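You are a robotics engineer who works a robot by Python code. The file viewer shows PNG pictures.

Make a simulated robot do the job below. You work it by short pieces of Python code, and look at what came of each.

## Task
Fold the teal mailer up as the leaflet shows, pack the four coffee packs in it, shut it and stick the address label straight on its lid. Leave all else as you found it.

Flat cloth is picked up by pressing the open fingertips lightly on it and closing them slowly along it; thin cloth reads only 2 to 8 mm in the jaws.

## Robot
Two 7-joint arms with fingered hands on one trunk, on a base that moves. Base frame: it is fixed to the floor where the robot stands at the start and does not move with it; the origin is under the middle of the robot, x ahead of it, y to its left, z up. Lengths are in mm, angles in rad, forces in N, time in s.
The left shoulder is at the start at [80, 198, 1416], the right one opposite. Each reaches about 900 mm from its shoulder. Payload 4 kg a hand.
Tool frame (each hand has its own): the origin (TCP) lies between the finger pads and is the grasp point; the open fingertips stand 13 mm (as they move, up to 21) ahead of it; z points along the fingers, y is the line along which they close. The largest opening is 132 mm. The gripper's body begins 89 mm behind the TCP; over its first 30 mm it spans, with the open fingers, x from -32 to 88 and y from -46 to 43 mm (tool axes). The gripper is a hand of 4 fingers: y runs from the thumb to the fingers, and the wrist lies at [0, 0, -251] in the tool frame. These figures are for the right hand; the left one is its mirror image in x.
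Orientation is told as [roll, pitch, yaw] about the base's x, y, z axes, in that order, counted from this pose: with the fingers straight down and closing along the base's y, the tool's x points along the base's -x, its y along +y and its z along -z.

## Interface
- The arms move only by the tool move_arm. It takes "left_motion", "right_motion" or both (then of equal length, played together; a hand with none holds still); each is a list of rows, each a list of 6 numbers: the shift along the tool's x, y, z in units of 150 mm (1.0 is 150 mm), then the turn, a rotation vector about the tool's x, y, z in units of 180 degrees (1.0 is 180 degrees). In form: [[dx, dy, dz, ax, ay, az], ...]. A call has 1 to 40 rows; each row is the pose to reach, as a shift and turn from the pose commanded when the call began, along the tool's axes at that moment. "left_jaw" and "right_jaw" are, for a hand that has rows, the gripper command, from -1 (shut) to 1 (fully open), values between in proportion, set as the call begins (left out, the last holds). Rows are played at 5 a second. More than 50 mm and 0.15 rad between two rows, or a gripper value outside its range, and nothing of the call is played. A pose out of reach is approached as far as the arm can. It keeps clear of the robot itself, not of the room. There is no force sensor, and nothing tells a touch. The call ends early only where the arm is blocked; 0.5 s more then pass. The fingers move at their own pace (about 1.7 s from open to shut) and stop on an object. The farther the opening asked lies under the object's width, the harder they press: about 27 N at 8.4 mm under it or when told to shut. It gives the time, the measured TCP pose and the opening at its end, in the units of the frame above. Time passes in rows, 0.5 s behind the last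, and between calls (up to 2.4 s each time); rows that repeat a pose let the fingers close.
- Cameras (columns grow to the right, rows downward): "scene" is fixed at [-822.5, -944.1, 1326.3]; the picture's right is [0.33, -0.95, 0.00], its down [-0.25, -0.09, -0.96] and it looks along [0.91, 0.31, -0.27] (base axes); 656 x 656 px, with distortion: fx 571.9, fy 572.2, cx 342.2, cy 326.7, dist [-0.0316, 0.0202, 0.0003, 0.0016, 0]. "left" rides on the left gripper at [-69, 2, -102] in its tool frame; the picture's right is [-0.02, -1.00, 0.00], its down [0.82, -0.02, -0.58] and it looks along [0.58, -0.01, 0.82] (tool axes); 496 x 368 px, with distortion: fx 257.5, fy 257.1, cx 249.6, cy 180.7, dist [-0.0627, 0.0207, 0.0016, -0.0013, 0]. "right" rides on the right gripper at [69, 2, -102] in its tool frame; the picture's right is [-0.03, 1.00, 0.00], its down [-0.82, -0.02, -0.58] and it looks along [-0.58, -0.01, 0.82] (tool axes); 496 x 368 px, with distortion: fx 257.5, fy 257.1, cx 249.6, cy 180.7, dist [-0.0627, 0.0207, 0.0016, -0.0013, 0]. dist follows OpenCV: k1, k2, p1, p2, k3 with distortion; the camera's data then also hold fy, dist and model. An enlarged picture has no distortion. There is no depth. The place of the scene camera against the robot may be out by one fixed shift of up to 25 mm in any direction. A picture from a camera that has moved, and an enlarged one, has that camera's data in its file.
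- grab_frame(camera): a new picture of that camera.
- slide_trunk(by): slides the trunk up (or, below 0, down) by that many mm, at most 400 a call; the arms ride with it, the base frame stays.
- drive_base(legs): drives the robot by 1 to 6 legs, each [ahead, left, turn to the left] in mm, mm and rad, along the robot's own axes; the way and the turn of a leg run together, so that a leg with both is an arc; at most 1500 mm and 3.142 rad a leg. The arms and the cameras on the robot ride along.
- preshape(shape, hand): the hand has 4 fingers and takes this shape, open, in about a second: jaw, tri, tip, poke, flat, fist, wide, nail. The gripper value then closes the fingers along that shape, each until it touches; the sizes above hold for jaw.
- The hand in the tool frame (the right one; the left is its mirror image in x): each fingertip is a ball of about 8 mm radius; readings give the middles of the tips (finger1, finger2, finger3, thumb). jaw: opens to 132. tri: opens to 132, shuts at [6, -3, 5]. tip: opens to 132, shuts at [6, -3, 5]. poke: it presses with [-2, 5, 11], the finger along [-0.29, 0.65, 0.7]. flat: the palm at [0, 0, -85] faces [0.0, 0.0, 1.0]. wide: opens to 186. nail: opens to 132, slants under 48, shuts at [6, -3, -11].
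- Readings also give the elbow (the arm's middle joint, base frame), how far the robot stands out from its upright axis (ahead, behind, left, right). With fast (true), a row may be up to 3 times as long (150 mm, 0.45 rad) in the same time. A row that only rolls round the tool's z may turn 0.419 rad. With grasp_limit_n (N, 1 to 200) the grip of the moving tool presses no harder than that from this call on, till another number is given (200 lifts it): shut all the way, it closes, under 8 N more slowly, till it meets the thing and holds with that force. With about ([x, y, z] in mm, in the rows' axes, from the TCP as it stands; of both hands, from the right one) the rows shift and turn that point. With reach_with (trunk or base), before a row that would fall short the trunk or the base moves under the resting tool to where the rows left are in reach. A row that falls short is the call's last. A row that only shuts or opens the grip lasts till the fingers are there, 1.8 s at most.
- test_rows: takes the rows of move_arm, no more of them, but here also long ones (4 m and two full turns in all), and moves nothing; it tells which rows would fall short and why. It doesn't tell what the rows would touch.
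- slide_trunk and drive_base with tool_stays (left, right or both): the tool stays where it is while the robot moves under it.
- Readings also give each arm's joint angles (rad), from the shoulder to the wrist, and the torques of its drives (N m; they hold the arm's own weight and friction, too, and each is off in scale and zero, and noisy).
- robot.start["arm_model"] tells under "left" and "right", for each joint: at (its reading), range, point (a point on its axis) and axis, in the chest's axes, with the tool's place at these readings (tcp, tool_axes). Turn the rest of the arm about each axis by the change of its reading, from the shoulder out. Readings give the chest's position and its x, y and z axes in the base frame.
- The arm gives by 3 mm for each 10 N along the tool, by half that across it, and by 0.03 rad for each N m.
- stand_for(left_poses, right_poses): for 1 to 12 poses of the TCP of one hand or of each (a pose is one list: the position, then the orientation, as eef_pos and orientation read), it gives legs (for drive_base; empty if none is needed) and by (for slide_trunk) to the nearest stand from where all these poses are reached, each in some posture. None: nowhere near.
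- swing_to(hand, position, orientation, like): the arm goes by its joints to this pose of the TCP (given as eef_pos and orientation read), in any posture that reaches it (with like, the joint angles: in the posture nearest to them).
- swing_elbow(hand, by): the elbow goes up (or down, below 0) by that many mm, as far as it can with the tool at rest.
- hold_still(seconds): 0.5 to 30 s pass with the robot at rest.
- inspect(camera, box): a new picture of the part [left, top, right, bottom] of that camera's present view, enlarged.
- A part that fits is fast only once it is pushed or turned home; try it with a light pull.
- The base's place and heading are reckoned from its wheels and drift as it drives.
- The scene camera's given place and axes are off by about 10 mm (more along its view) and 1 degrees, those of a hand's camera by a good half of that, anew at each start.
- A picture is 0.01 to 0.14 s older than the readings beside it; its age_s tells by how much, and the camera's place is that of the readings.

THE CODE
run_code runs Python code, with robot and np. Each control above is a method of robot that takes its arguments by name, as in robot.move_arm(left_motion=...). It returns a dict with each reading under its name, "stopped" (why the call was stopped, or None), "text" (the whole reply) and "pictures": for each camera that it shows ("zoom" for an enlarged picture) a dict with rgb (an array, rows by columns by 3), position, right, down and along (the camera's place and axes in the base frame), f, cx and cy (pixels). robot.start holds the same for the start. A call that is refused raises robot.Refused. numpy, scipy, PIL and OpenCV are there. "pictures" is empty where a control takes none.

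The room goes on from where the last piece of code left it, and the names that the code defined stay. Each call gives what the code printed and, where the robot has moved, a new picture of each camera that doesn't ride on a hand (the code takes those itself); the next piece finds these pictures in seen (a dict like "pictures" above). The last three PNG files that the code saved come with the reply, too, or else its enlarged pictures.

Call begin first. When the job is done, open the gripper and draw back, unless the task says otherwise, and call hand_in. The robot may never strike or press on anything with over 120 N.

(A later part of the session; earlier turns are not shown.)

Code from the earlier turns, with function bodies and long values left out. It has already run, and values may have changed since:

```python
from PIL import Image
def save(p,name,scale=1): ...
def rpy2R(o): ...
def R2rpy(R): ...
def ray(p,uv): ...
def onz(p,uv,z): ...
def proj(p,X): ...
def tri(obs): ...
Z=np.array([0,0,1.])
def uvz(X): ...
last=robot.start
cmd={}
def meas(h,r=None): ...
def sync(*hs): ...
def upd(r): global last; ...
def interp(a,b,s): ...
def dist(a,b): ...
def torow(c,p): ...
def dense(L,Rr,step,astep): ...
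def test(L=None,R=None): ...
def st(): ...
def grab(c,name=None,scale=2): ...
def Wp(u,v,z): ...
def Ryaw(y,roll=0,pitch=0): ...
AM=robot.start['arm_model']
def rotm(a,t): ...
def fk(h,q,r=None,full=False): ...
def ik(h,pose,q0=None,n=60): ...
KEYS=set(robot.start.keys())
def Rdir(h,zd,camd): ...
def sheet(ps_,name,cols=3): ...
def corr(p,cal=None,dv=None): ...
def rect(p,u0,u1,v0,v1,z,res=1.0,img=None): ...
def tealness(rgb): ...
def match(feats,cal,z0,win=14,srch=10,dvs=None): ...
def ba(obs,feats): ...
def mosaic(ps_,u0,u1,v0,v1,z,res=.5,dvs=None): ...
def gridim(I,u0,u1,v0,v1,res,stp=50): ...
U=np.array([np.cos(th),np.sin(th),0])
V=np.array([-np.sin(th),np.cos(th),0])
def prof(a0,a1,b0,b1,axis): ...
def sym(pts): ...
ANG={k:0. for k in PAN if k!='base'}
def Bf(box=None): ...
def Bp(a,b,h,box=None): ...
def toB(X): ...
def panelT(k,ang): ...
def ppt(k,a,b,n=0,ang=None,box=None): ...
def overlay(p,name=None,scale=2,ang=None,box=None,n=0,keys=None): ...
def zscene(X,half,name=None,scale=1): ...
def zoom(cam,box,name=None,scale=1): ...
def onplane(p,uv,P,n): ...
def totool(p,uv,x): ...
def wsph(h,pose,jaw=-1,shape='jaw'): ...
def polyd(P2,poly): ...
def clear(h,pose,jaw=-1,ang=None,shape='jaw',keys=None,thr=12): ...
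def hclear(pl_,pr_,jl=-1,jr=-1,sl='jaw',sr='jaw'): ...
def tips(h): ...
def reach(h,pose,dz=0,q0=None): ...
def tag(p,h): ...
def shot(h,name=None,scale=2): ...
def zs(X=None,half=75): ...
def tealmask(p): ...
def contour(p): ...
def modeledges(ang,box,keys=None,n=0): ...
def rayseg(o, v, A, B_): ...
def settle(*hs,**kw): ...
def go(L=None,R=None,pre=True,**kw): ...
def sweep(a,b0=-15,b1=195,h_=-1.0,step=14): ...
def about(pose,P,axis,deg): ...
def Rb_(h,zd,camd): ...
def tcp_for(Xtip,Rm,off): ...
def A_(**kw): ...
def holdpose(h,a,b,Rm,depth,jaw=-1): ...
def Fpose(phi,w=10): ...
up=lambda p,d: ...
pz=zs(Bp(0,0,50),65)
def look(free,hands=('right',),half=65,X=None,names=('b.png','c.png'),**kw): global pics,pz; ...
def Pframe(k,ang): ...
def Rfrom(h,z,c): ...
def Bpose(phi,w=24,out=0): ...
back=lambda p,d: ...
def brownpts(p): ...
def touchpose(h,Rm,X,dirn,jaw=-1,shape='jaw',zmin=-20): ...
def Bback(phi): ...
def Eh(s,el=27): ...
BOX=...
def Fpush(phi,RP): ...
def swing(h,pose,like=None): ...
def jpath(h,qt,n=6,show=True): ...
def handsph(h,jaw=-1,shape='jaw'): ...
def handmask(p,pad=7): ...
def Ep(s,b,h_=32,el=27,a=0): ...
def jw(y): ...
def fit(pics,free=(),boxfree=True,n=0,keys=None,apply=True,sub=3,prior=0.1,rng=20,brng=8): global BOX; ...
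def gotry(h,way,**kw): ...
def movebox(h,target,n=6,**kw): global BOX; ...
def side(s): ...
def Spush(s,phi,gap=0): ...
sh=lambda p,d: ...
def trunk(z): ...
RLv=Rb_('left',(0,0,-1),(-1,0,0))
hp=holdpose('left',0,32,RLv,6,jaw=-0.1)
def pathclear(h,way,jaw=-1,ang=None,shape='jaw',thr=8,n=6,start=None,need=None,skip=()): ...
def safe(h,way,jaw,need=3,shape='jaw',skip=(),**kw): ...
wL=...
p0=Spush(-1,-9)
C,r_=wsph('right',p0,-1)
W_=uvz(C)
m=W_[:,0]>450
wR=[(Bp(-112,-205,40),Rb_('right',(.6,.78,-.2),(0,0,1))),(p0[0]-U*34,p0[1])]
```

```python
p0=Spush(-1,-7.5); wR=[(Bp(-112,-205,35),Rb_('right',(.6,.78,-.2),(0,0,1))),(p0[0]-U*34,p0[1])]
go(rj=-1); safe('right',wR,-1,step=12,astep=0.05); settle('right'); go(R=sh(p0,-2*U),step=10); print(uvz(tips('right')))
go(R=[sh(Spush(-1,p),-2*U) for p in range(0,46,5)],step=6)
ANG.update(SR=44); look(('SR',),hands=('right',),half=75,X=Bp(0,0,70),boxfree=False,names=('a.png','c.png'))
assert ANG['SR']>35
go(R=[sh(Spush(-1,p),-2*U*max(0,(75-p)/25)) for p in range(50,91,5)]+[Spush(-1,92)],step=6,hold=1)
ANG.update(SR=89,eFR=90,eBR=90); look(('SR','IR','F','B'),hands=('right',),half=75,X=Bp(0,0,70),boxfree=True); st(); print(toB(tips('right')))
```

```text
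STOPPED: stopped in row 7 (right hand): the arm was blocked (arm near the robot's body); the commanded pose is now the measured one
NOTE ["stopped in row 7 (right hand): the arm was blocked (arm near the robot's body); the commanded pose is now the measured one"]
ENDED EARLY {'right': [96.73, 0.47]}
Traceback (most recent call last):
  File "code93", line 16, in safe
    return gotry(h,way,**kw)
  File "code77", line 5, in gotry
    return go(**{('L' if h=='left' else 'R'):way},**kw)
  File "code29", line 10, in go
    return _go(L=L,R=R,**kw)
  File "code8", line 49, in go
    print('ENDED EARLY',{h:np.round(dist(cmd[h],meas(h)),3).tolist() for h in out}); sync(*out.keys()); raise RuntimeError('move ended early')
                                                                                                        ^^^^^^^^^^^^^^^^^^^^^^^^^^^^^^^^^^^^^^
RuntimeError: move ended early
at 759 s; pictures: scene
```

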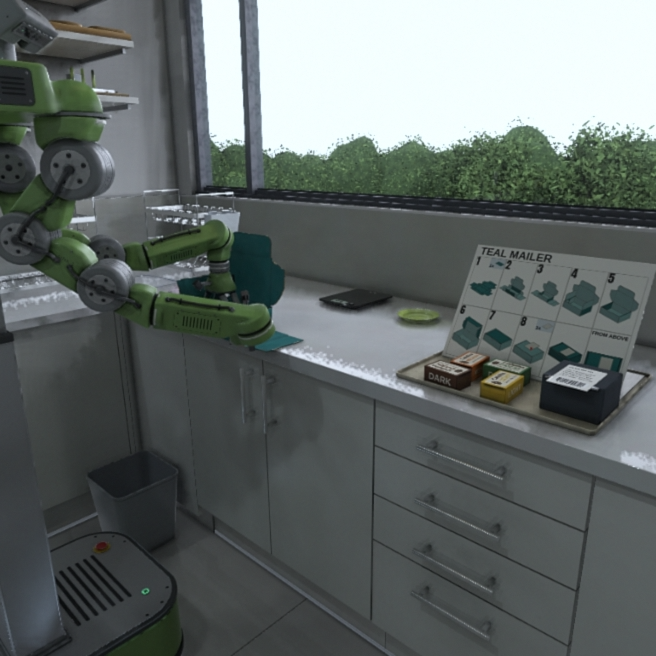

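```python
def jinfo(h): print(h,np.round(last[h+'_joint angles'],2).tolist(),np.round(uvz(fk(h,last[h+'_joint angles'],full=True)[2][[2,3,5]])).tolist(),last['chest position'][2])
jinfo('right')
r=upd(robot.swing_elbow(hand='right',by=-60)); jinfo('right'); print([l for l in r['text'].split('\n') if l.split(':')[0] not in KEYS]); st()
```

```text
right [0.68, -0.73, 1.45, 0.64, 1.84, -1.96, 0.34] [[-7.0, 3.0, 1190.0], [100.0, -86.0, 1088.0], [325.0, -271.0, 992.0]] 1315.3
STOPPED: stopped (right hand): the arm was blocked (arm near the robot's body); the commanded pose is now the measured one
right [0.67, -0.72, 1.45, 0.64, 1.84, -1.96, 0.34] [[-7.0, 2.0, 1190.0], [100.0, -86.0, 1088.0], [326.0, -271.0, 992.0]] 1315.8
['right hand out of reach, approached as far as the arm can: row 1', "stopped (right hand): the arm was blocked (arm near the robot's body); the commanded pose is now the measured one"]
left uvz [553.7 159.4 867.2] err [-0.5 -1.3  7.5] aerr 0.006 grip 59.3 q [-0.33, 0.16, 0.86, 0.76, 0.79, -2.21, -0.44]
right uvz [456.5 -75.6 903.9] err [0.4 0.2 0.2] aerr 0.001 grip 0.0 q [0.67, -0.72, 1.45, 0.64, 1.84, -1.96, 0.34]
t 759.7 base [49.9, 120.2, -0.411] chest [53.8, 118.2, 1315.8]
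at 760 s; pictures: scene
```

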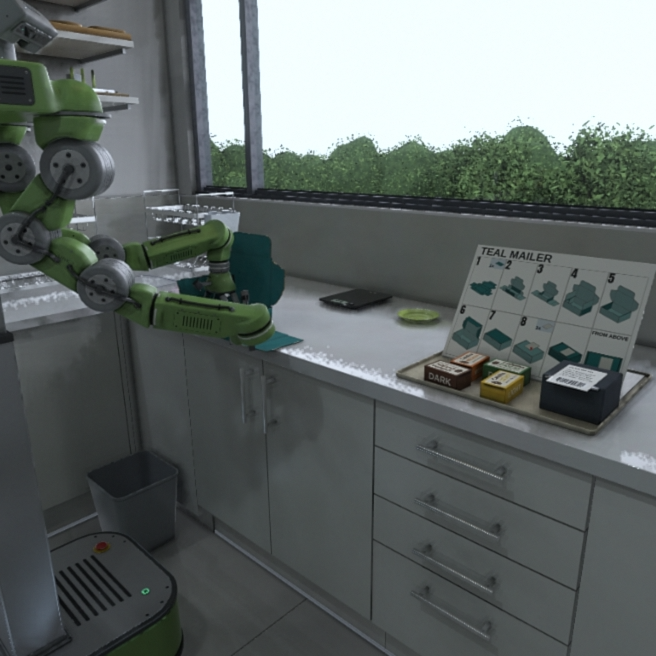

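```python
def ikq(h,pose,q3,q0=None):
    rg=AM[h]['range']; old=list(rg[2]); rg[2]=[q3-0.04,q3+0.04]
    q=np.array(last[h+'_joint angles'] if q0 is None else q0,float); q[3]+=q[2]-q3; q[2]=q3
    try: return ik(h,pose,q,n=120)
    finally: rg[2]=old
safe('right',[(cmd['right'][0]+U*45-V*25+Z*10,cmd['right'][1])],-1,step=10); jinfo('right')
for P in (cmd['right'],wR[0],wR[1],p0):
    for q3 in (1.2,.8,.5,.2):
        q,e,a=ikq('right',P,q3); print(q3,np.round(q,2).tolist(),round(e),np.round(uvz(fk('right',q,full=True)[2][[2,3]])).tolist())
```

```text
right [0.65, -0.48, 1.37, 0.52, 1.84, -1.95, 0.38] [[18.0, -20.0, 1167.0], [138.0, -115.0, 1088.0], [370.0, -297.0, 1003.0]] 1315.8
1.2 [0.65, -0.44, 1.21, 0.7, 1.86, -1.97, 0.45] 0 [[23.0, -25.0, 1164.0], [136.0, -113.0, 1068.0]]
0.8 [0.65, -0.29, 0.8, 1.09, 1.9, -2.05, 0.62] 0 [[41.0, -39.0, 1155.0], [131.0, -109.0, 1026.0]]
0.5 [0.65, -0.15, 0.5, 1.34, 1.93, -2.08, 0.71] 0 [[59.0, -53.0, 1150.0], [130.0, -109.0, 1004.0]]
0.2 [0.65, -0.01, 0.19, 1.54, 1.95, -2.11, 0.77] 0 [[79.0, -68.0, 1148.0], [131.0, -109.0, 989.0]]
1.2 [0.75, -0.68, 1.21, 0.76, 2.0, -1.97, 0.34] 0 [[3.0, 5.0, 1186.0], [86.0, -75.0, 1058.0]]
0.8 [0.75, -0.53, 0.81, 1.14, 2.03, -2.02, 0.49] 0 [[18.0, -10.0, 1171.0], [76.0, -66.0, 1019.0]]
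0.5 [0.75, -0.39, 0.51, 1.37, 2.04, -2.04, 0.58] 0 [[33.0, -24.0, 1161.0], [72.0, -62.0, 998.0]]
0.2 [0.75, -0.25, 0.21, 1.57, 2.06, -2.05, 0.63] 0 [[49.0, -40.0, 1153.0], [70.0, -60.0, 984.0]]
1.2 [0.61, -0.58, 1.19, 0.17, 2.25, -1.68, -0.3] 0 [[5.0, -15.0, 1175.0], [107.0, -88.0, 1058.0]]
0.8 [0.61, -0.54, 0.79, 0.72, 2.2, -1.64, -0.12] 0 [[10.0, -19.0, 1172.0], [72.0, -63.0, 1018.0]]
0.5 [0.61, -0.43, 0.49, 1.0, 2.18, -1.62, -0.04] 0 [[22.0, -28.0, 1163.0], [59.0, -54.0, 998.0]]
0.2 [0.61, -0.31, 0.19, 1.22, 2.16, -1.62, 0.01] 0 [[38.0, -39.0, 1156.0], [51.0, -49.0, 985.0]]
1.2 [0.53, -0.48, 1.19, 0.06, 2.28, -1.6, -0.34] 3 [[13.0, -29.0, 1167.0], [131.0, -100.0, 1063.0]]
0.8 [0.53, -0.44, 0.79, 0.62, 2.22, -1.56, -0.17] 0 [[18.0, -32.0, 1164.0], [96.0, -79.0, 1018.0]]
0.5 [0.53, -0.35, 0.49, 0.92, 2.18, -1.54, -0.08] 0 [[31.0, -39.0, 1158.0], [82.0, -70.0, 997.0]]
0.2 [0.53, -0.22, 0.19, 1.15, 2.16, -1.53, -0.03] 0 [[47.0, -49.0, 1152.0], [73.0, -65.0, 983.0]]
at 762 s; pictures: scene
```

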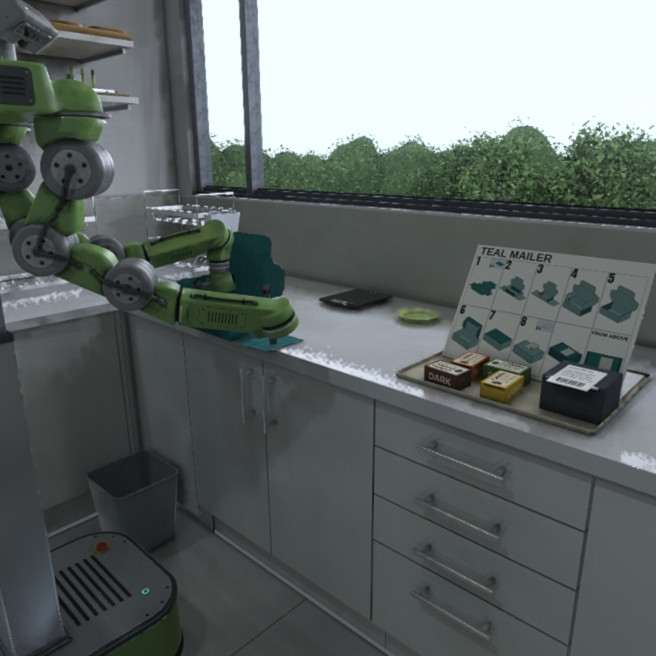

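```python
r=upd(robot.swing_elbow(hand='right',by=-85)); jinfo('right'); sync('right')
safe('right',wR,-1,step=15,astep=0.06); jinfo('right'); settle('right'); go(R=sh(p0,-2*U),step=10); print(uvz(tips('right')))
go(R=[sh(Spush(-1,p),-2*U) for p in range(0,46,5)],step=6)
ANG.update(SR=44); look(('SR',),hands=('right',),half=75,X=Bp(0,0,70),boxfree=False,names=('a.png','c.png'))
assert ANG['SR']>35
go(R=[sh(Spush(-1,p),-2*U*max(0,(75-p)/25)) for p in range(50,91,5)]+[Spush(-1,92)],step=6,hold=1)
ANG.update(SR=89,eFR=90,eBR=90); look(('SR','IR','F','B'),hands=('right',),half=75,X=Bp(0,0,70),boxfree=True); st(); print(toB(tips('right')))
```

```text
right [0.65, -0.48, 1.29, 0.67, 1.86, -1.99, 0.47] [[18.0, -21.0, 1155.0], [133.0, -111.0, 1065.0], [370.0, -297.0, 1002.0]] 1303.7
STOPPED: stopped in row 6 (right hand): the arm was blocked (arm near the robot's body); the commanded pose is now the measured one
NOTE ["stopped in row 6 (right hand): the arm was blocked (arm near the robot's body); the commanded pose is now the measured one"]
ENDED EARLY {'right': [90.405, 0.334]}
Traceback (most recent call last):
  File "code93", line 16, in safe
    return gotry(h,way,**kw)
  File "code77", line 5, in gotry
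    return go(**{('L' if h=='left' else 'R'):way},**kw)
  File "code29", line 10, in go
    return _go(L=L,R=R,**kw)
  File "code8", line 49, in go
    print('ENDED EARLY',{h:np.round(dist(cmd[h],meas(h)),3).tolist() for h in out}); sync(*out.keys()); raise RuntimeError('move ended early')
                                                                                                        ^^^^^^^^^^^^^^^^^^^^^^^^^^^^^^^^^^^^^^
RuntimeError: move ended early
at 765 s; pictures: scene
```

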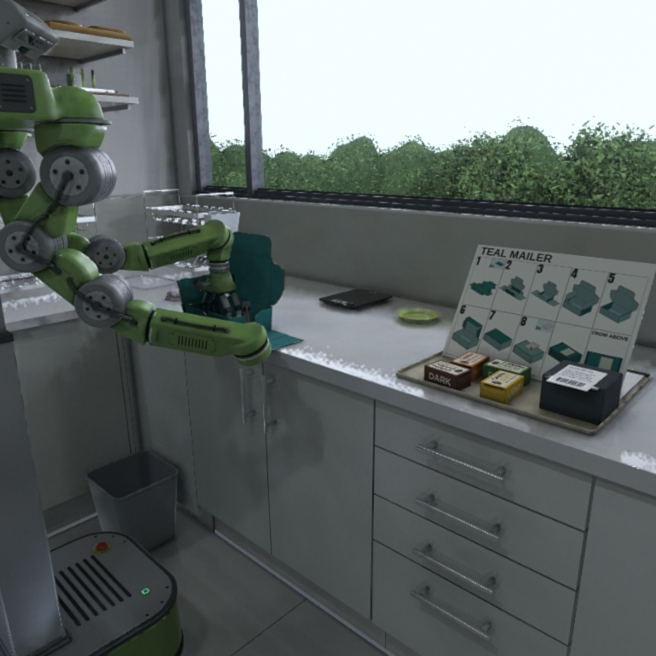

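```python
jinfo('right')
P=(Bp(-70,-235,75),cmd['right'][1]); safe('right',[P],-1,step=12); jinfo('right')
q,e,a=ikq('right',P,0.4); jp=jpath('right',q,4)
keepL=cmd['left']
r=swing('right',P,q); cmd['left']=keepL; jinfo('right'); st()
```

```text
right [0.73, -0.68, 1.28, 0.74, 1.96, -1.98, 0.39] [[2.0, 2.0, 1173.0], [94.0, -82.0, 1055.0], [307.0, -279.0, 953.0]] 1303.6
right [0.72, -0.58, 1.31, 0.7, 1.98, -2.0, 0.49] [[12.0, -8.0, 1163.0], [115.0, -101.0, 1062.0], [335.0, -301.0, 985.0]] 1303.6
[0.72, -0.48, 1.08, 0.89, 2.0, -2.03, 0.57] [ 483.5 -107.6  920.1] {'IR': 50.7, 'counter': 44.9}
[0.72, -0.38, 0.86, 1.09, 2.02, -2.05, 0.65] [ 485.1 -108.6  918.5] {'IR': 49.9, 'counter': 43.3}
[0.72, -0.28, 0.63, 1.29, 2.04, -2.07, 0.72] [ 484.5 -107.8  920.4] {'IR': 51.1, 'counter': 45.3}
[0.72, -0.18, 0.4, 1.49, 2.06, -2.1, 0.8] [ 482.1 -105.5  926.2] {'IR': 55.0, 'counter': 51.0}
right [0.72, -0.58, 1.31, 0.7, 1.98, -2.0, 0.49] [[11.0, -7.0, 1163.0], [115.0, -101.0, 1063.0], [335.0, -302.0, 987.0]] 1303.7
left uvz [553.7 159.3 867.4] err [-0.5 -1.4  7.7] aerr 0.006 grip 59.3 q [-0.33, 0.14, 0.96, 0.69, 0.79, -2.22, -0.44]
right uvz [ 480.3 -105.4  926.8] err [0. 0. 0.] aerr 0.000 grip 0.0 q [0.72, -0.58, 1.31, 0.7, 1.98, -2.0, 0.49]
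t 768.3 base [49.9, 120.2, -0.411] chest [53.6, 117.7, 1303.7]
at 768 s; pictures: scene
```

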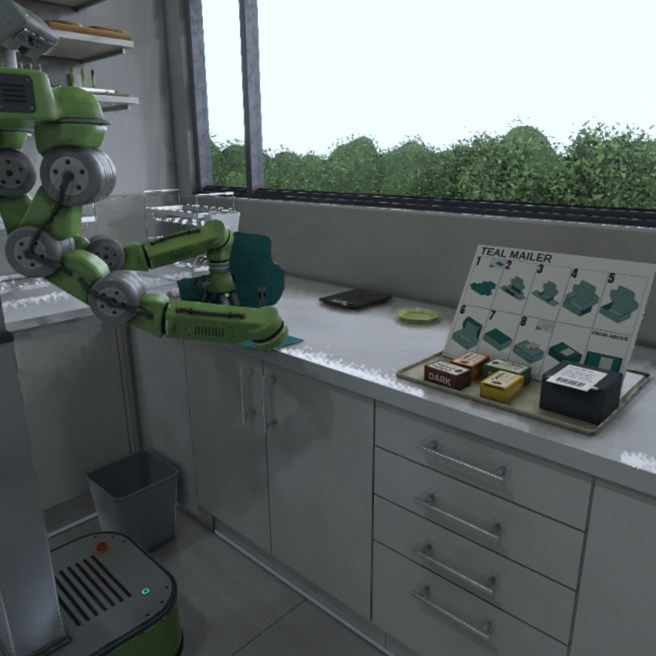

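```python
for i in range(4):
    r=upd(robot.swing_elbow(hand='right',by=-50)); jinfo('right')
sync('right')
Rq=Rb_('right',(.65,.75,-.05),(0,0,1))
wR=[(Bp(-90,-285,55),cmd['right'][1]),(Bp(-104,-290,-5),Rq),(Bp(-100,-250,-34),p0[1]),(p0[0]-U*32,p0[1])]
q=None
for P in wR+[p0]:
    q,e,a=ik('right',P,q); print(np.round(q,2).tolist(),round(e))
pathclear('right',wR)
```

```text
right [0.72, -0.57, 1.31, 0.7, 1.98, -2.0, 0.49] [[12.0, -8.0, 1163.0], [115.0, -102.0, 1063.0], [335.0, -302.0, 986.0]] 1303.7
right [0.72, -0.57, 1.31, 0.7, 1.98, -2.0, 0.49] [[12.0, -8.0, 1163.0], [115.0, -102.0, 1063.0], [335.0, -302.0, 986.0]] 1303.7
right [0.72, -0.57, 1.31, 0.7, 1.98, -2.0, 0.49] [[12.0, -8.0, 1163.0], [115.0, -102.0, 1063.0], [335.0, -302.0, 986.0]] 1303.7
right [0.72, -0.57, 1.31, 0.7, 1.98, -2.0, 0.49] [[12.0, -8.0, 1163.0], [115.0, -102.0, 1063.0], [335.0, -302.0, 986.0]] 1303.7
[0.86, -0.42, 1.23, 0.57, 2.05, -2.18, 0.49] 0
[0.93, -0.24, 0.93, 0.4, 2.18, -2.17, 0.25] 0
[0.85, -0.39, 0.88, 0.48, 2.19, -1.91, 0.03] 0
[0.6, -0.61, 0.96, 0.61, 2.21, -1.63, -0.14] 0
[0.53, -0.51, 0.92, 0.56, 2.21, -1.55, -0.17] 0
at 772 s; pictures: scene
```

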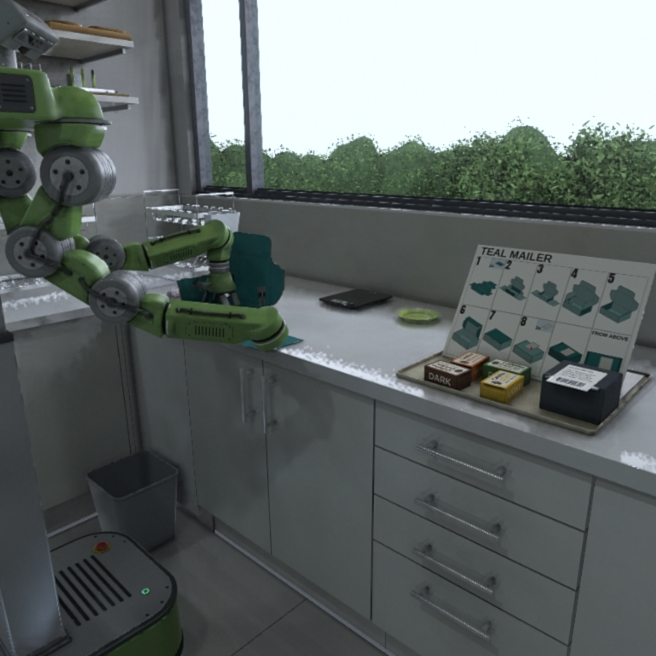

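```python
wR[-1]=(p0[0]-U*22-V*22,p0[1])
safe('right',wR,-1,need=2,step=15,astep=0.06); jinfo('right'); settle('right'); go(R=sh(p0,-2*U),step=10); print(uvz(tips('right'))); jinfo('right')
go(R=[sh(Spush(-1,p),-2*U) for p in range(0,46,5)],step=6); jinfo('right')
ANG.update(SR=44); look(('SR',),hands=('right',),half=75,X=Bp(0,0,70),boxfree=False,names=('a.png','c.png'))
assert ANG['SR']>35
go(R=[sh(Spush(-1,p),-2*U*max(0,(75-p)/25)) for p in range(50,91,5)]+[Spush(-1,92)],step=6,hold=1)
ANG.update(SR=89,eFR=90,eBR=90); look(('SR','IR','F','B'),hands=('right',),half=75,X=Bp(0,0,70),boxfree=True); st(); print(toB(tips('right')))
```

```text
right [0.65, -0.53, 0.92, 0.59, 2.19, -1.68, -0.08] [[12.0, -17.0, 1159.0], [89.0, -76.0, 1017.0], [273.0, -220.0, 817.0]] 1303.7
[[492.3 -35.  834.5]
 [494.2 -35.5 798.4]
 [486.7 -27.4 798.1]
 [486.3 -26.2 834.7]]
right [0.53, -0.5, 0.89, 0.6, 2.22, -1.56, -0.16] [[10.0, -27.0, 1157.0], [92.0, -77.0, 1014.0], [291.0, -197.0, 814.0]] 1303.7
right [0.52, -0.65, 1.05, 0.72, 2.17, -1.52, -0.04] [[-8.0, -17.0, 1175.0], [76.0, -67.0, 1034.0], [299.0, -199.0, 868.0]] 1308.6
fit box [552.7 129.4  -0.1] {'SR': 41.8} med 1.65 inl 0.58
fit box [551.8 137.4  -3. ] {'SR': 75.3, 'IR': -4.6, 'F': 92.6, 'B': 86.5} med 1.29 inl 0.66
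left uvz [554.2 159.2 869.4] err [ 0.  -1.5  9.7] aerr 0.006 grip 59.6 q [-0.33, 0.14, 0.95, 0.69, 0.78, -2.2, -0.45]
right uvz [504.    3.1 888.2] err [-1.2 -1.6 -0.7] aerr 0.005 grip 0.0 q [0.43, -0.56, 1.15, 0.7, 1.97, -1.66, 0.23]
t 783.1 base [49.9, 120.2, -0.411] chest [54.5, 118.1, 1307.5]
[[ -33.5 -132.5   54.3]
 [ -34.3 -137.    18.5]
 [ -44.1 -131.9   18.3]
 [ -42.  -126.2   54.4]]
at 783 s; pictures: scene, a.png, b.png, c.png
```

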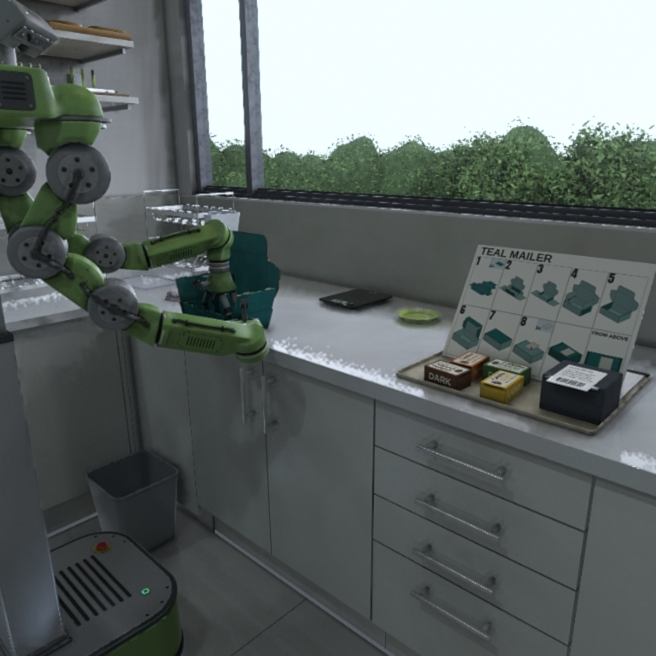

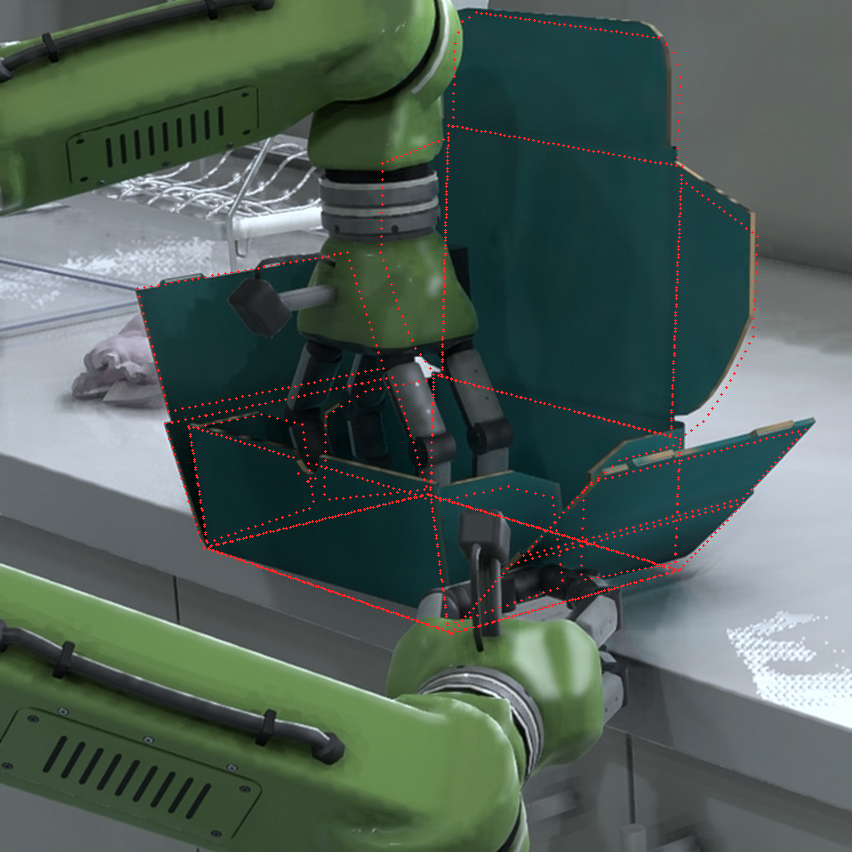

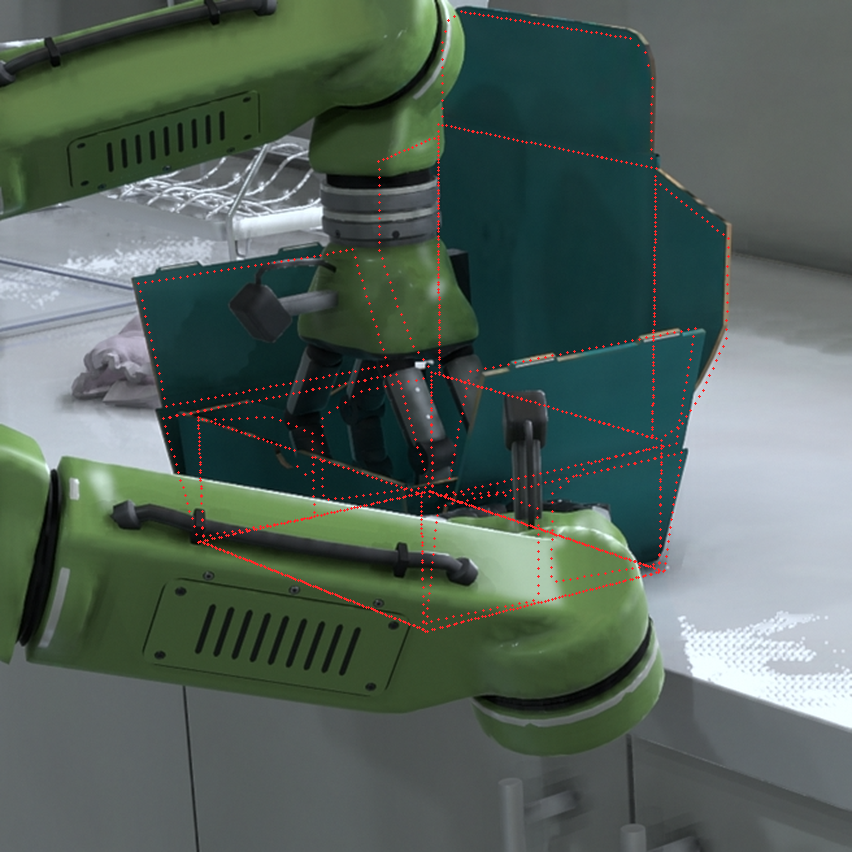

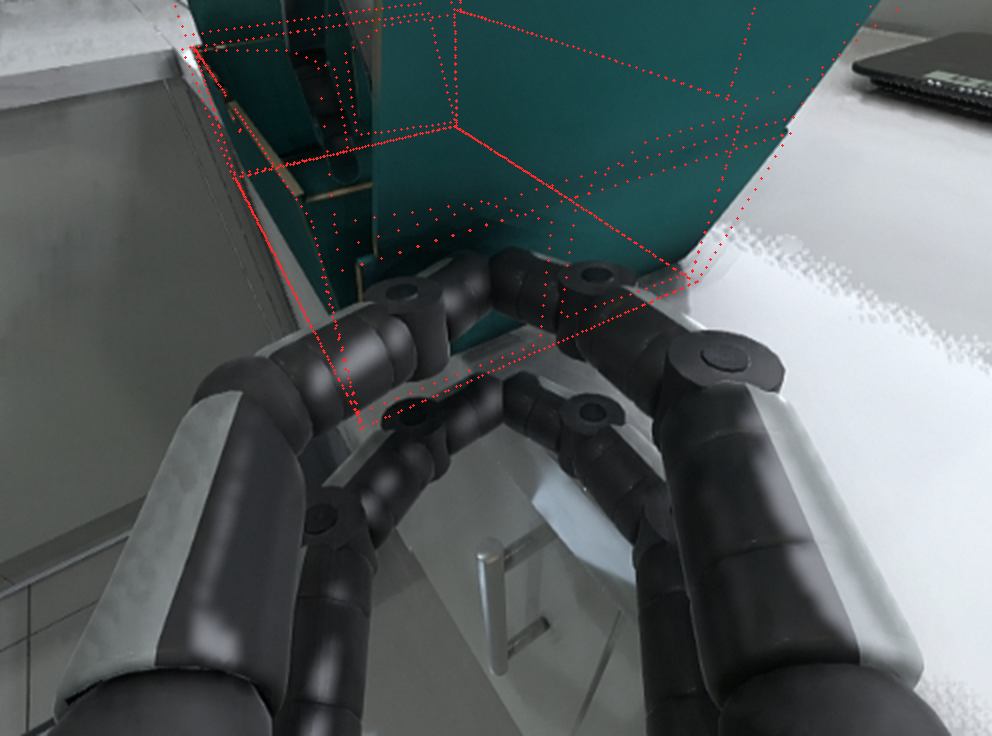

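```python
t0=np.array(last['left_joint torques'])
BOXs=BOX.copy(); BOX=np.array([552.7,129.4,-0.1])
go(R=[Spush(-1,p) for p in (85,75,65,55)]+[sh(Spush(-1,50,gap=20),Z*12)],step=6,hold=1); BOX=BOXs
t1=np.array(last['left_joint torques']); go(L=up(cmd['left'],16),step=6,hold=1); t2=np.array(last['left_joint torques']); print(t0,t1,t2)
ANG.update(SR=50,IR=0,eFR=86,eBR=84,F=86,B=85); look(('SR','SL','F','B'),hands=('right','left'),half=75,X=Bp(0,0,70))
```

```text
[-0.3 13.9 13.4  5.3 -0.1 -0.1  0. ] [-0.  14.6 13.8  5.6 -0.2 -0.1  0. ] [-0.5 14.9 13.7  5.5 -0.2 -0.1  0. ]
fit box [552.4 145.4  -6.6] {'SR': 41.1, 'SL': 68.4, 'F': 89.4, 'B': 85.9} med 1.54 inl 0.59
at 788 s; pictures: scene, b.png, c.png
```

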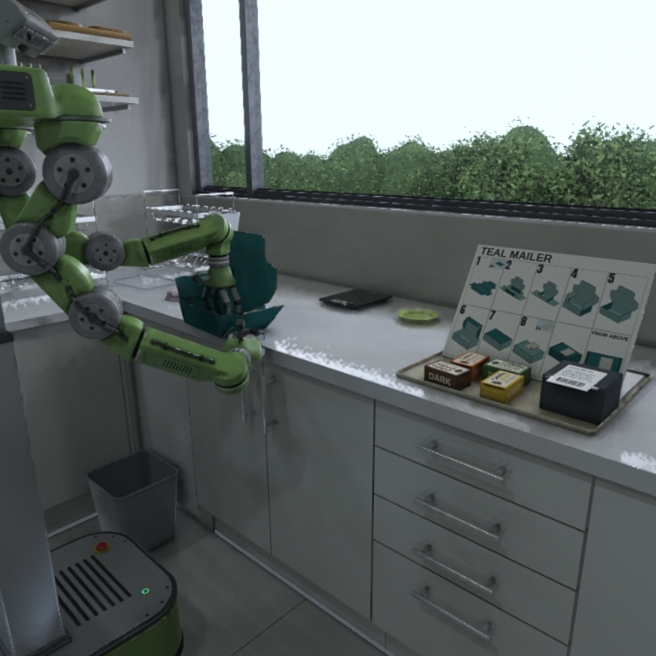

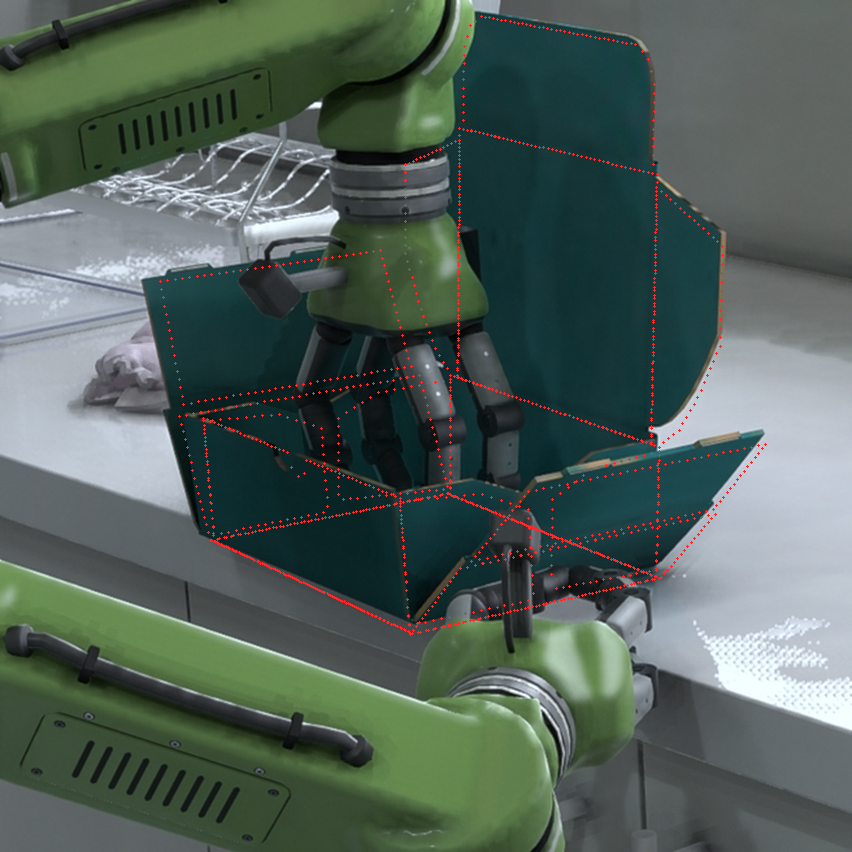

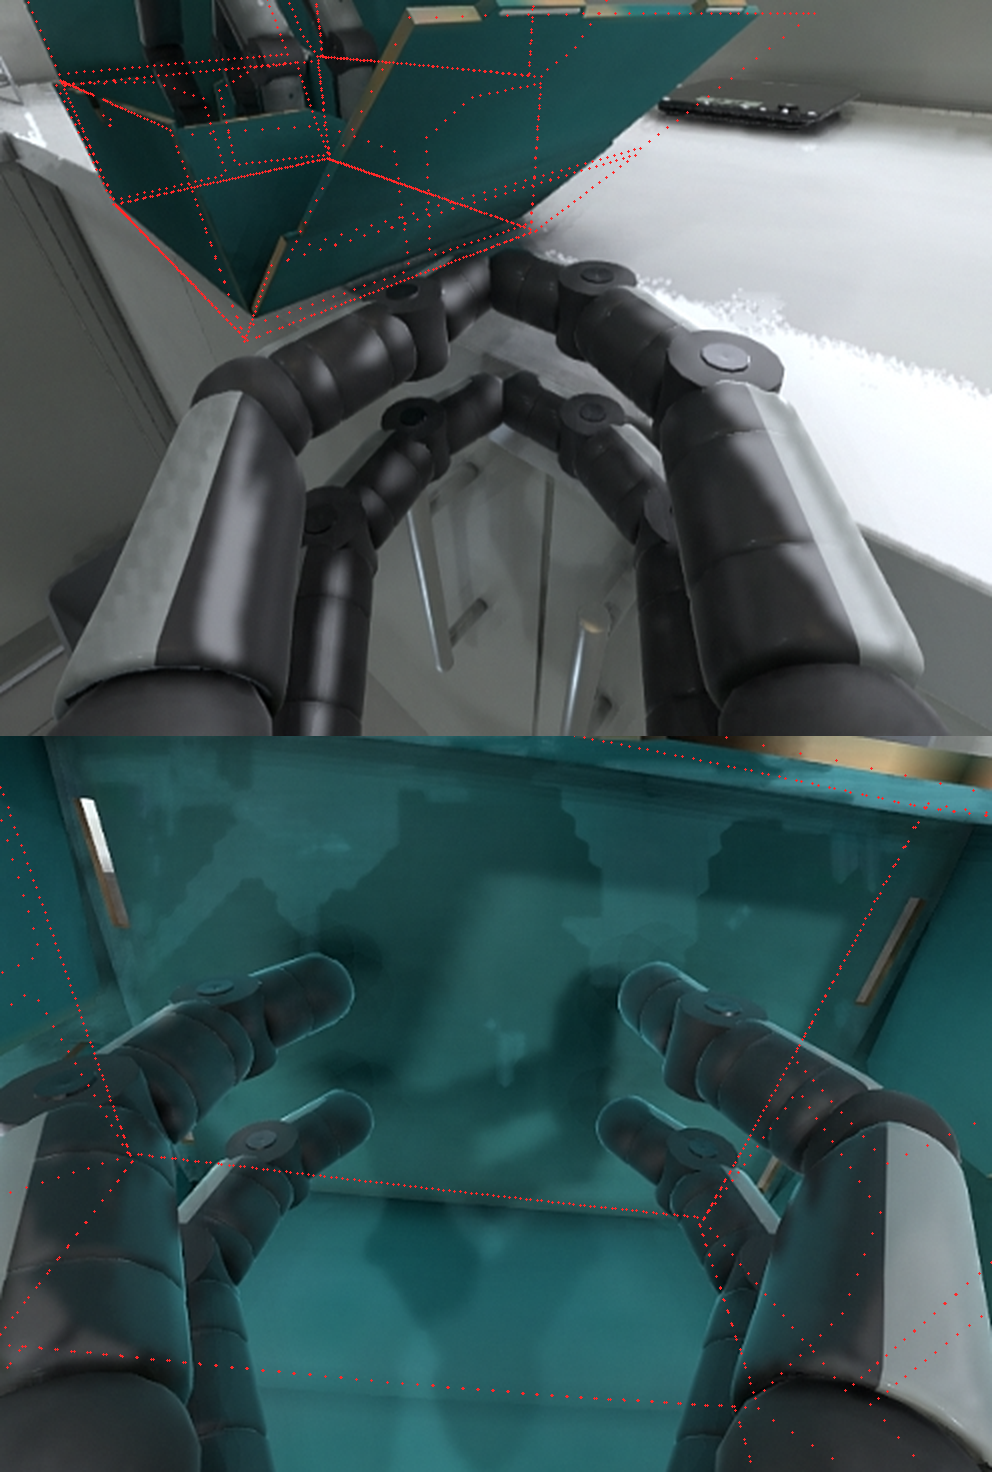

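```python
ANG.update(SR=43,F=86,B=85); fit([pz]+pics,free=('SR','SL','F','B'),brng=15); fit([pz]+pics,free=('SR','SL','F','B'))
overlay(pz,'b.png',1.3); Image.fromarray(np.vstack([overlay(p) for p in pics])).save('c.png'); print(toB(tips('left')),toB(tips('right')))
```

```text
fit box [559.  160.4  -5.1] {'SR': 41.1, 'SL': 65.9, 'F': 86.0, 'B': 84.7} med 0.85 inl 0.82
fit box [560.  163.2  -4.8] {'SR': 41.0, 'SL': 66.7, 'F': 85.6, 'B': 84.3} med 0.73 inl 0.84
[[-20.  -45.   27.1]
 [ 15.3 -41.7  27.7]
 [  8.8  32.9  27.5]
 [-26.3  31.2  27.8]] [[ -44.3 -216.4   38.1]
 [ -42.3 -216.8    2.1]
 [ -50.5 -209.5    1.7]
 [ -51.2 -208.2   38.3]]
at 788 s; pictures: b.png, c.png
```

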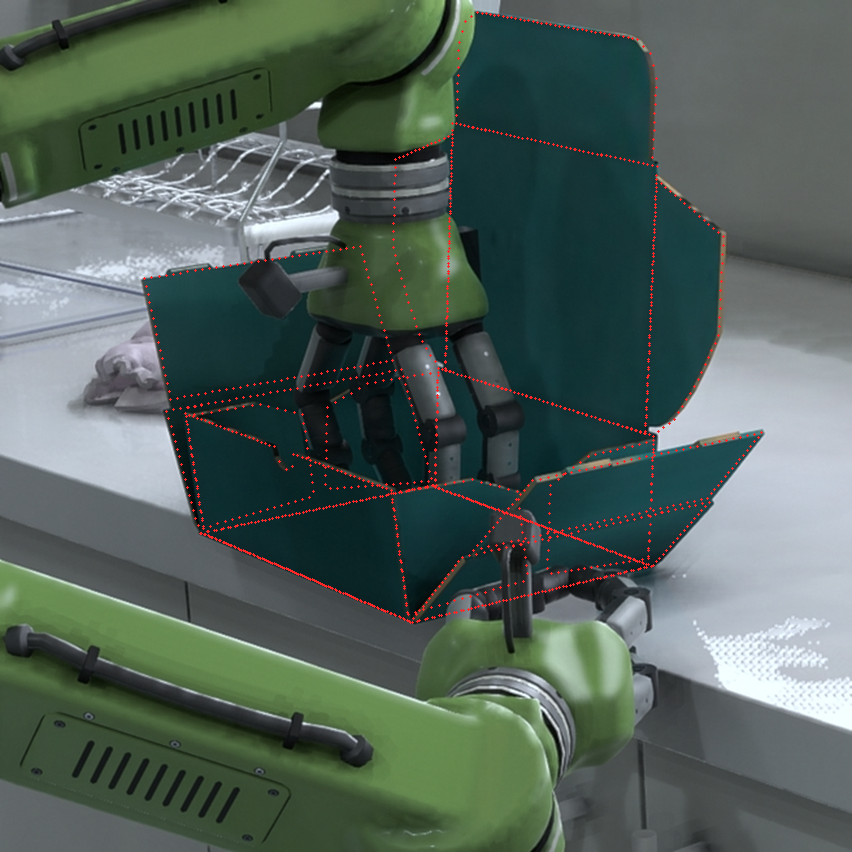

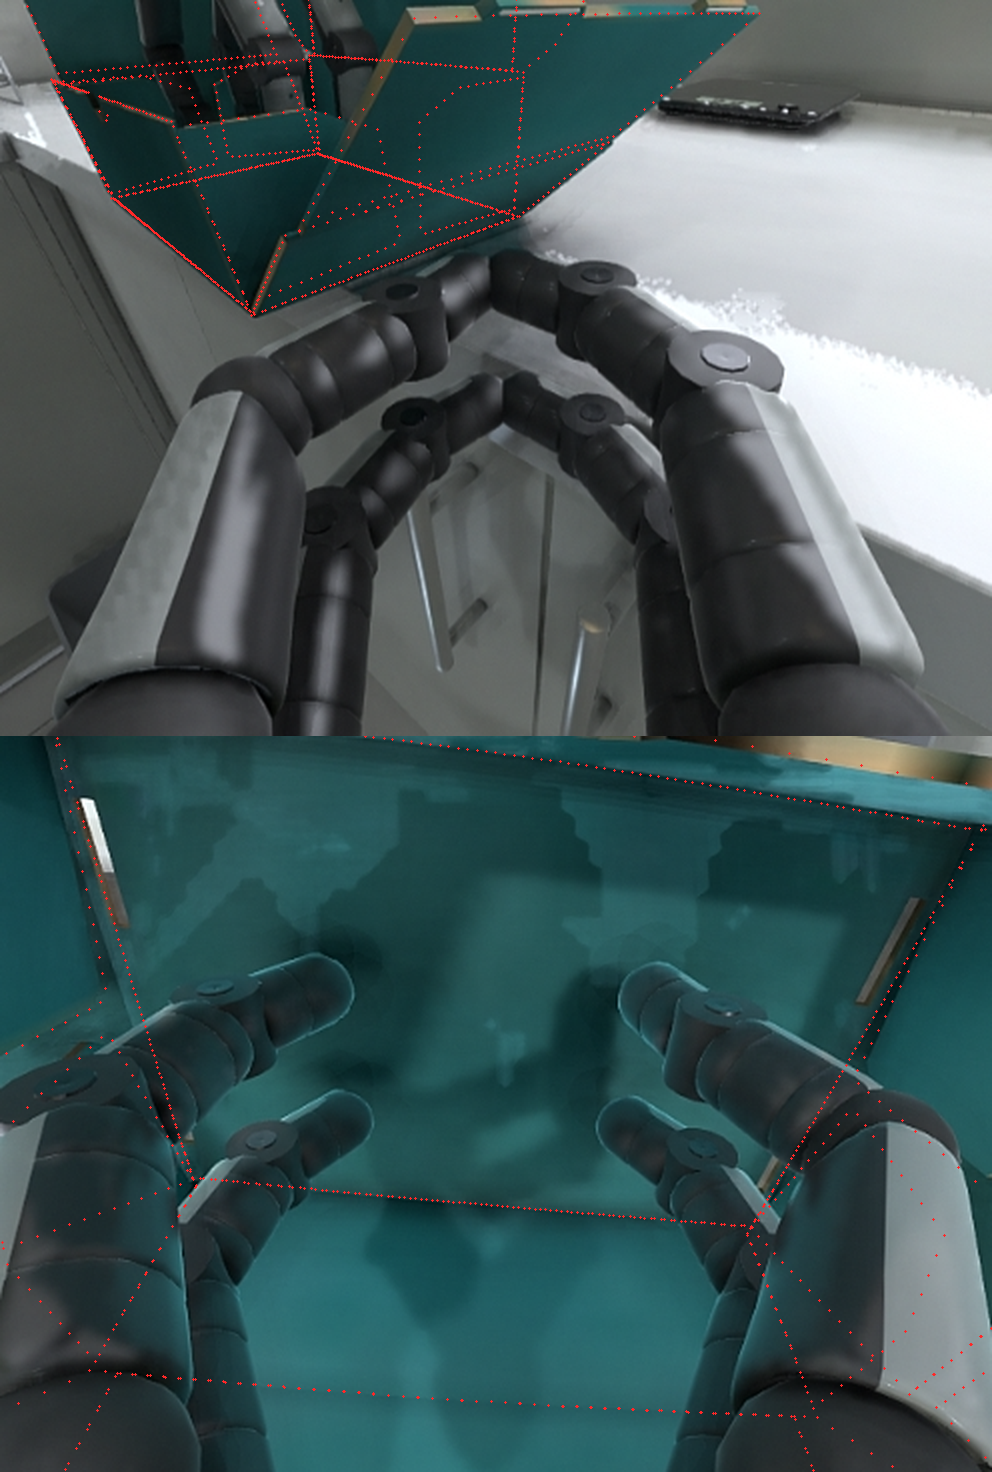

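```python
sync()
RLv=Rb_('left',(0,0,-1),(-1,0,0)); hp=holdpose('left',0,10,RLv,7,jaw=-0.1)
safe('left',[up(hp,20)],-0.1,step=10); settle('left'); go(L=hp,step=5,hold=1); st()
safe('right',[Spush(-1,41,gap=10)],-1,need=1,step=10)
go(R=[sh(Spush(-1,p),-2*U*max(0,(75-p)/25)) for p in range(45,91,5)]+[Spush(-1,92)],step=6,hold=1)
ANG.update(SR=89,eFR=90,eBR=90); look(('SR','IR','F','B'),hands=('right','left'),half=75,X=Bp(0,0,70),boxfree=True); st(); print(toB(tips('right')))
```

```text
left uvz [561.7 173.2 866.3] err [0.9 0.  7.6] aerr 0.009 grip 59.6 q [-0.3, 0.17, 0.91, 0.68, 0.78, -2.19, -0.58]
right uvz [491.5 -49.1 872.8] err [-0.1 -0.5  1.7] aerr 0.001 grip 0.0 q [0.56, -0.62, 1.02, 0.73, 2.16, -1.56, 0.0]
t 790.7 base [49.8, 120.3, -0.411] chest [51.0, 119.6, 1309.0]
  seg 0 {'SR': 7.1}
STOPPED: stopped in row 2 (right hand): the arm was blocked (arm near the robot's body); the commanded pose is now the measured one
NOTE ["stopped in row 2 (right hand): the arm was blocked (arm near the robot's body); the commanded pose is now the measured one"]
ENDED EARLY {'right': [58.237, 0.317]}
Traceback (most recent call last):
  File "code104", line 6, in <module>
    go(R=[sh(Spush(-1,p),-2*U*max(0,(75-p)/25)) for p in range(45,91,5)]+[Spush(-1,92)],step=6,hold=1)
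    ~~^^^^^^^^^^^^^^^^^^^^^^^^^^^^^^^^^^^^^^^^^^^^^^^^^^^^^^^^^^^^^^^^^^^^^^^^^^^^^^^^^^^^^^^^^^^^^^^^
  File "code29", line 10, in go
    return _go(L=L,R=R,**kw)
  File "code8", line 49, in go
    print('ENDED EARLY',{h:np.round(dist(cmd[h],meas(h)),3).tolist() for h in out}); sync(*out.keys()); raise RuntimeError('move ended early')
                                                                                                        ^^^^^^^^^^^^^^^^^^^^^^^^^^^^^^^^^^^^^^
RuntimeError: move ended early
at 794 s; pictures: scene
```

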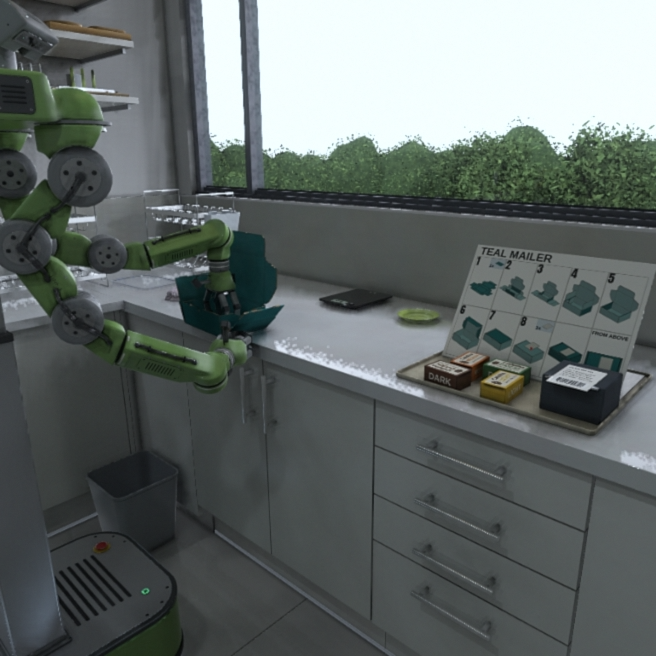

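```python
def rehold(h,pose,depth=7):
    sync(h); gotry(h,up(cmd[h],15),step=8); sync(h); gotry(h,up(pose,depth+12),step=10); settle(h); gotry(h,pose,step=5,hold=1)
    print('hold err',uvz(meas(h)[0]-cmd[h][0]))
def Sside(s,phi,gap=0):
    h,n=side(s); ang=A_(**{'S'+n:phi,'T'+n:0,'I'+n:0}); f=lambda a,b: np.interp(phi,[42,72],[a,b])
    Rm=Rb_(h,(0.25,-s,f(-.15,-.3)),(0,0,1))
    return touchpose(h,Rm,ppt('S'+n,-3,s*f(200,163),-1.5-gap,ang),Pframe('S'+n,ang)[:,2],zmin=3)
sync()
for phi in (41,50,60,70,80,90): print(phi,clear('right',Sside(-1,phi),-1,A_(SR=phi),thr=10))
p=cmd['right']; wR=[(p[0]-V*45+U*2,p[1]),(Bp(-45,-250,42),Sside(-1,41)[1]),(Bp(-5,-235,42),Sside(-1,41)[1]),Sside(-1,41,gap=8)]
safe('right',wR,-1,need=1,step=12,astep=0.06); settle('right'); jinfo('right')
rehold('left',hp)
look(('SR','F','B'),hands=('right','left'),half=75,X=Bp(0,0,70),names=None)
go(R=[Sside(-1,p) for p in range(45,91,5)]+[Sside(-1,92)],step=6,hold=1)
ANG.update(SR=89,eFR=90,eBR=90); look(('SR','IR','F','B'),hands=('right','left'),half=75,X=Bp(0,0,70),boxfree=True); st(); print(toB(tips('right')))
```

```text
41 {'IR': -0.0, 'counter': 4.1}
50 {'SR': 7.5, 'TR': 3.0, 'IR': -0.0}
60 {'SR': 0.2, 'TR': -0.0, 'IR': 0.9}
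70 {'SR': 0.0, 'TR': 4.4, 'IR': 7.9}
80 {'eFR': 8.5, 'eBR': 8.4, 'SR': 0.0, 'TR': 6.4}
90 {'eFR': -0.3, 'eBR': -1.1, 'SR': 0.0, 'TR': 6.6}
  seg 1 {'counter': 4.3}
  seg 3 {'counter': -0.8, 'IR': 7.9}
Traceback (most recent call last):
  File "code105", line 12, in <module>
    safe('right',wR,-1,need=1,step=12,astep=0.06); settle('right'); jinfo('right')
    ~~~~^^^^^^^^^^^^^^^^^^^^^^^^^^^^^^^^^^^^^^^^^
  File "code93", line 14, in safe
    pathclear(h,way,jaw,shape=shape,need=need,skip=skip); kw.setdefault('step',22); kw.setdefault('astep',0.09)
    ~~~~~~~~~^^^^^^^^^^^^^^^^^^^^^^^^^^^^^^^^^^^^^^^^^^^
  File "code93", line 10, in pathclear
    if need is not None and m<need: raise RuntimeError('path not clear')
                                    ^^^^^^^^^^^^^^^^^^^^^^^^^^^^^^^^^^^^
RuntimeError: path not clear
at 794 s; pictures: none, as the robot has not moved
```

```python
def Sside(s,phi,gap=0):
    h,n=side(s); ang=A_(**{'S'+n:phi,'T'+n:0,'I'+n:0}); f=lambda a,b: np.interp(phi,[42,72],[a,b])
    Rm=Rb_(h,(0.25,-s,f(-.15,-.3)),(0,0,1))
    return touchpose(h,Rm,ppt('S'+n,-3,s*f(215,164),-1.5-gap,ang),Pframe('S'+n,ang)[:,2],zmin=3)
p=cmd['right']; wR=[(p[0]-V*55-U*2,p[1]),(Bp(-55,-255,50),Sside(-1,41)[1]),(Bp(-5,-245,50),Sside(-1,41)[1]),Sside(-1,41,gap=8)]
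safe('right',wR,-1,need=1,step=12,astep=0.06); settle('right'); jinfo('right')
rehold('left',hp)
look(('SR','F','B'),hands=('right','left'),half=75,X=Bp(0,0,70),names=None)
go(R=[Sside(-1,p) for p in range(45,91,5)]+[Sside(-1,92)],step=6,hold=1)
ANG.update(SR=89,eFR=90,eBR=90); look(('SR','IR','F','B'),hands=('right','left'),half=75,X=Bp(0,0,70),boxfree=True); st(); print(toB(tips('right')))
```

```text
seg 3 {'IR': 7.9}
right [0.48, 0.03, 0.81, 0.44, 2.1, -2.09, 0.4] [[84.0, -71.0, 1135.0], [216.0, -143.0, 1050.0], [463.0, -278.0, 929.0]] 1302.8
hold err [ 2.4 -1.3  8.3]
fit box [557.7 160.4  -3.8] {'SR': 41.2, 'F': 89.1, 'B': 84.7} med 1.14 inl 0.72
fit box [560.7 162.9  -4.9] {'SR': 87.2, 'IR': 9.1, 'F': 86.6, 'B': 84.2} med 0.67 inl 0.84
left uvz [563.2 171.9 867.4] err [ 2.4 -1.2  8.7] aerr 0.003 grip 59.0 q [-0.3, 0.17, 0.93, 0.67, 0.78, -2.21, -0.56]
right uvz [549.8  32.8 893.5] err [ 0.1 -1.8  1.4] aerr 0.011 grip 0.0 q [0.3, -0.16, 0.96, 0.62, 1.88, -1.84, 0.44]
t 807.9 base [49.8, 120.2, -0.413] chest [52.9, 117.8, 1300.7]
[[   6.5 -122.3   58.6]
 [   5.9 -131.4   23.6]
 [  -4.9 -129.4   23.4]
 [  -3.5 -120.5   57.5]]
at 808 s; pictures: scene, b.png, c.png
```

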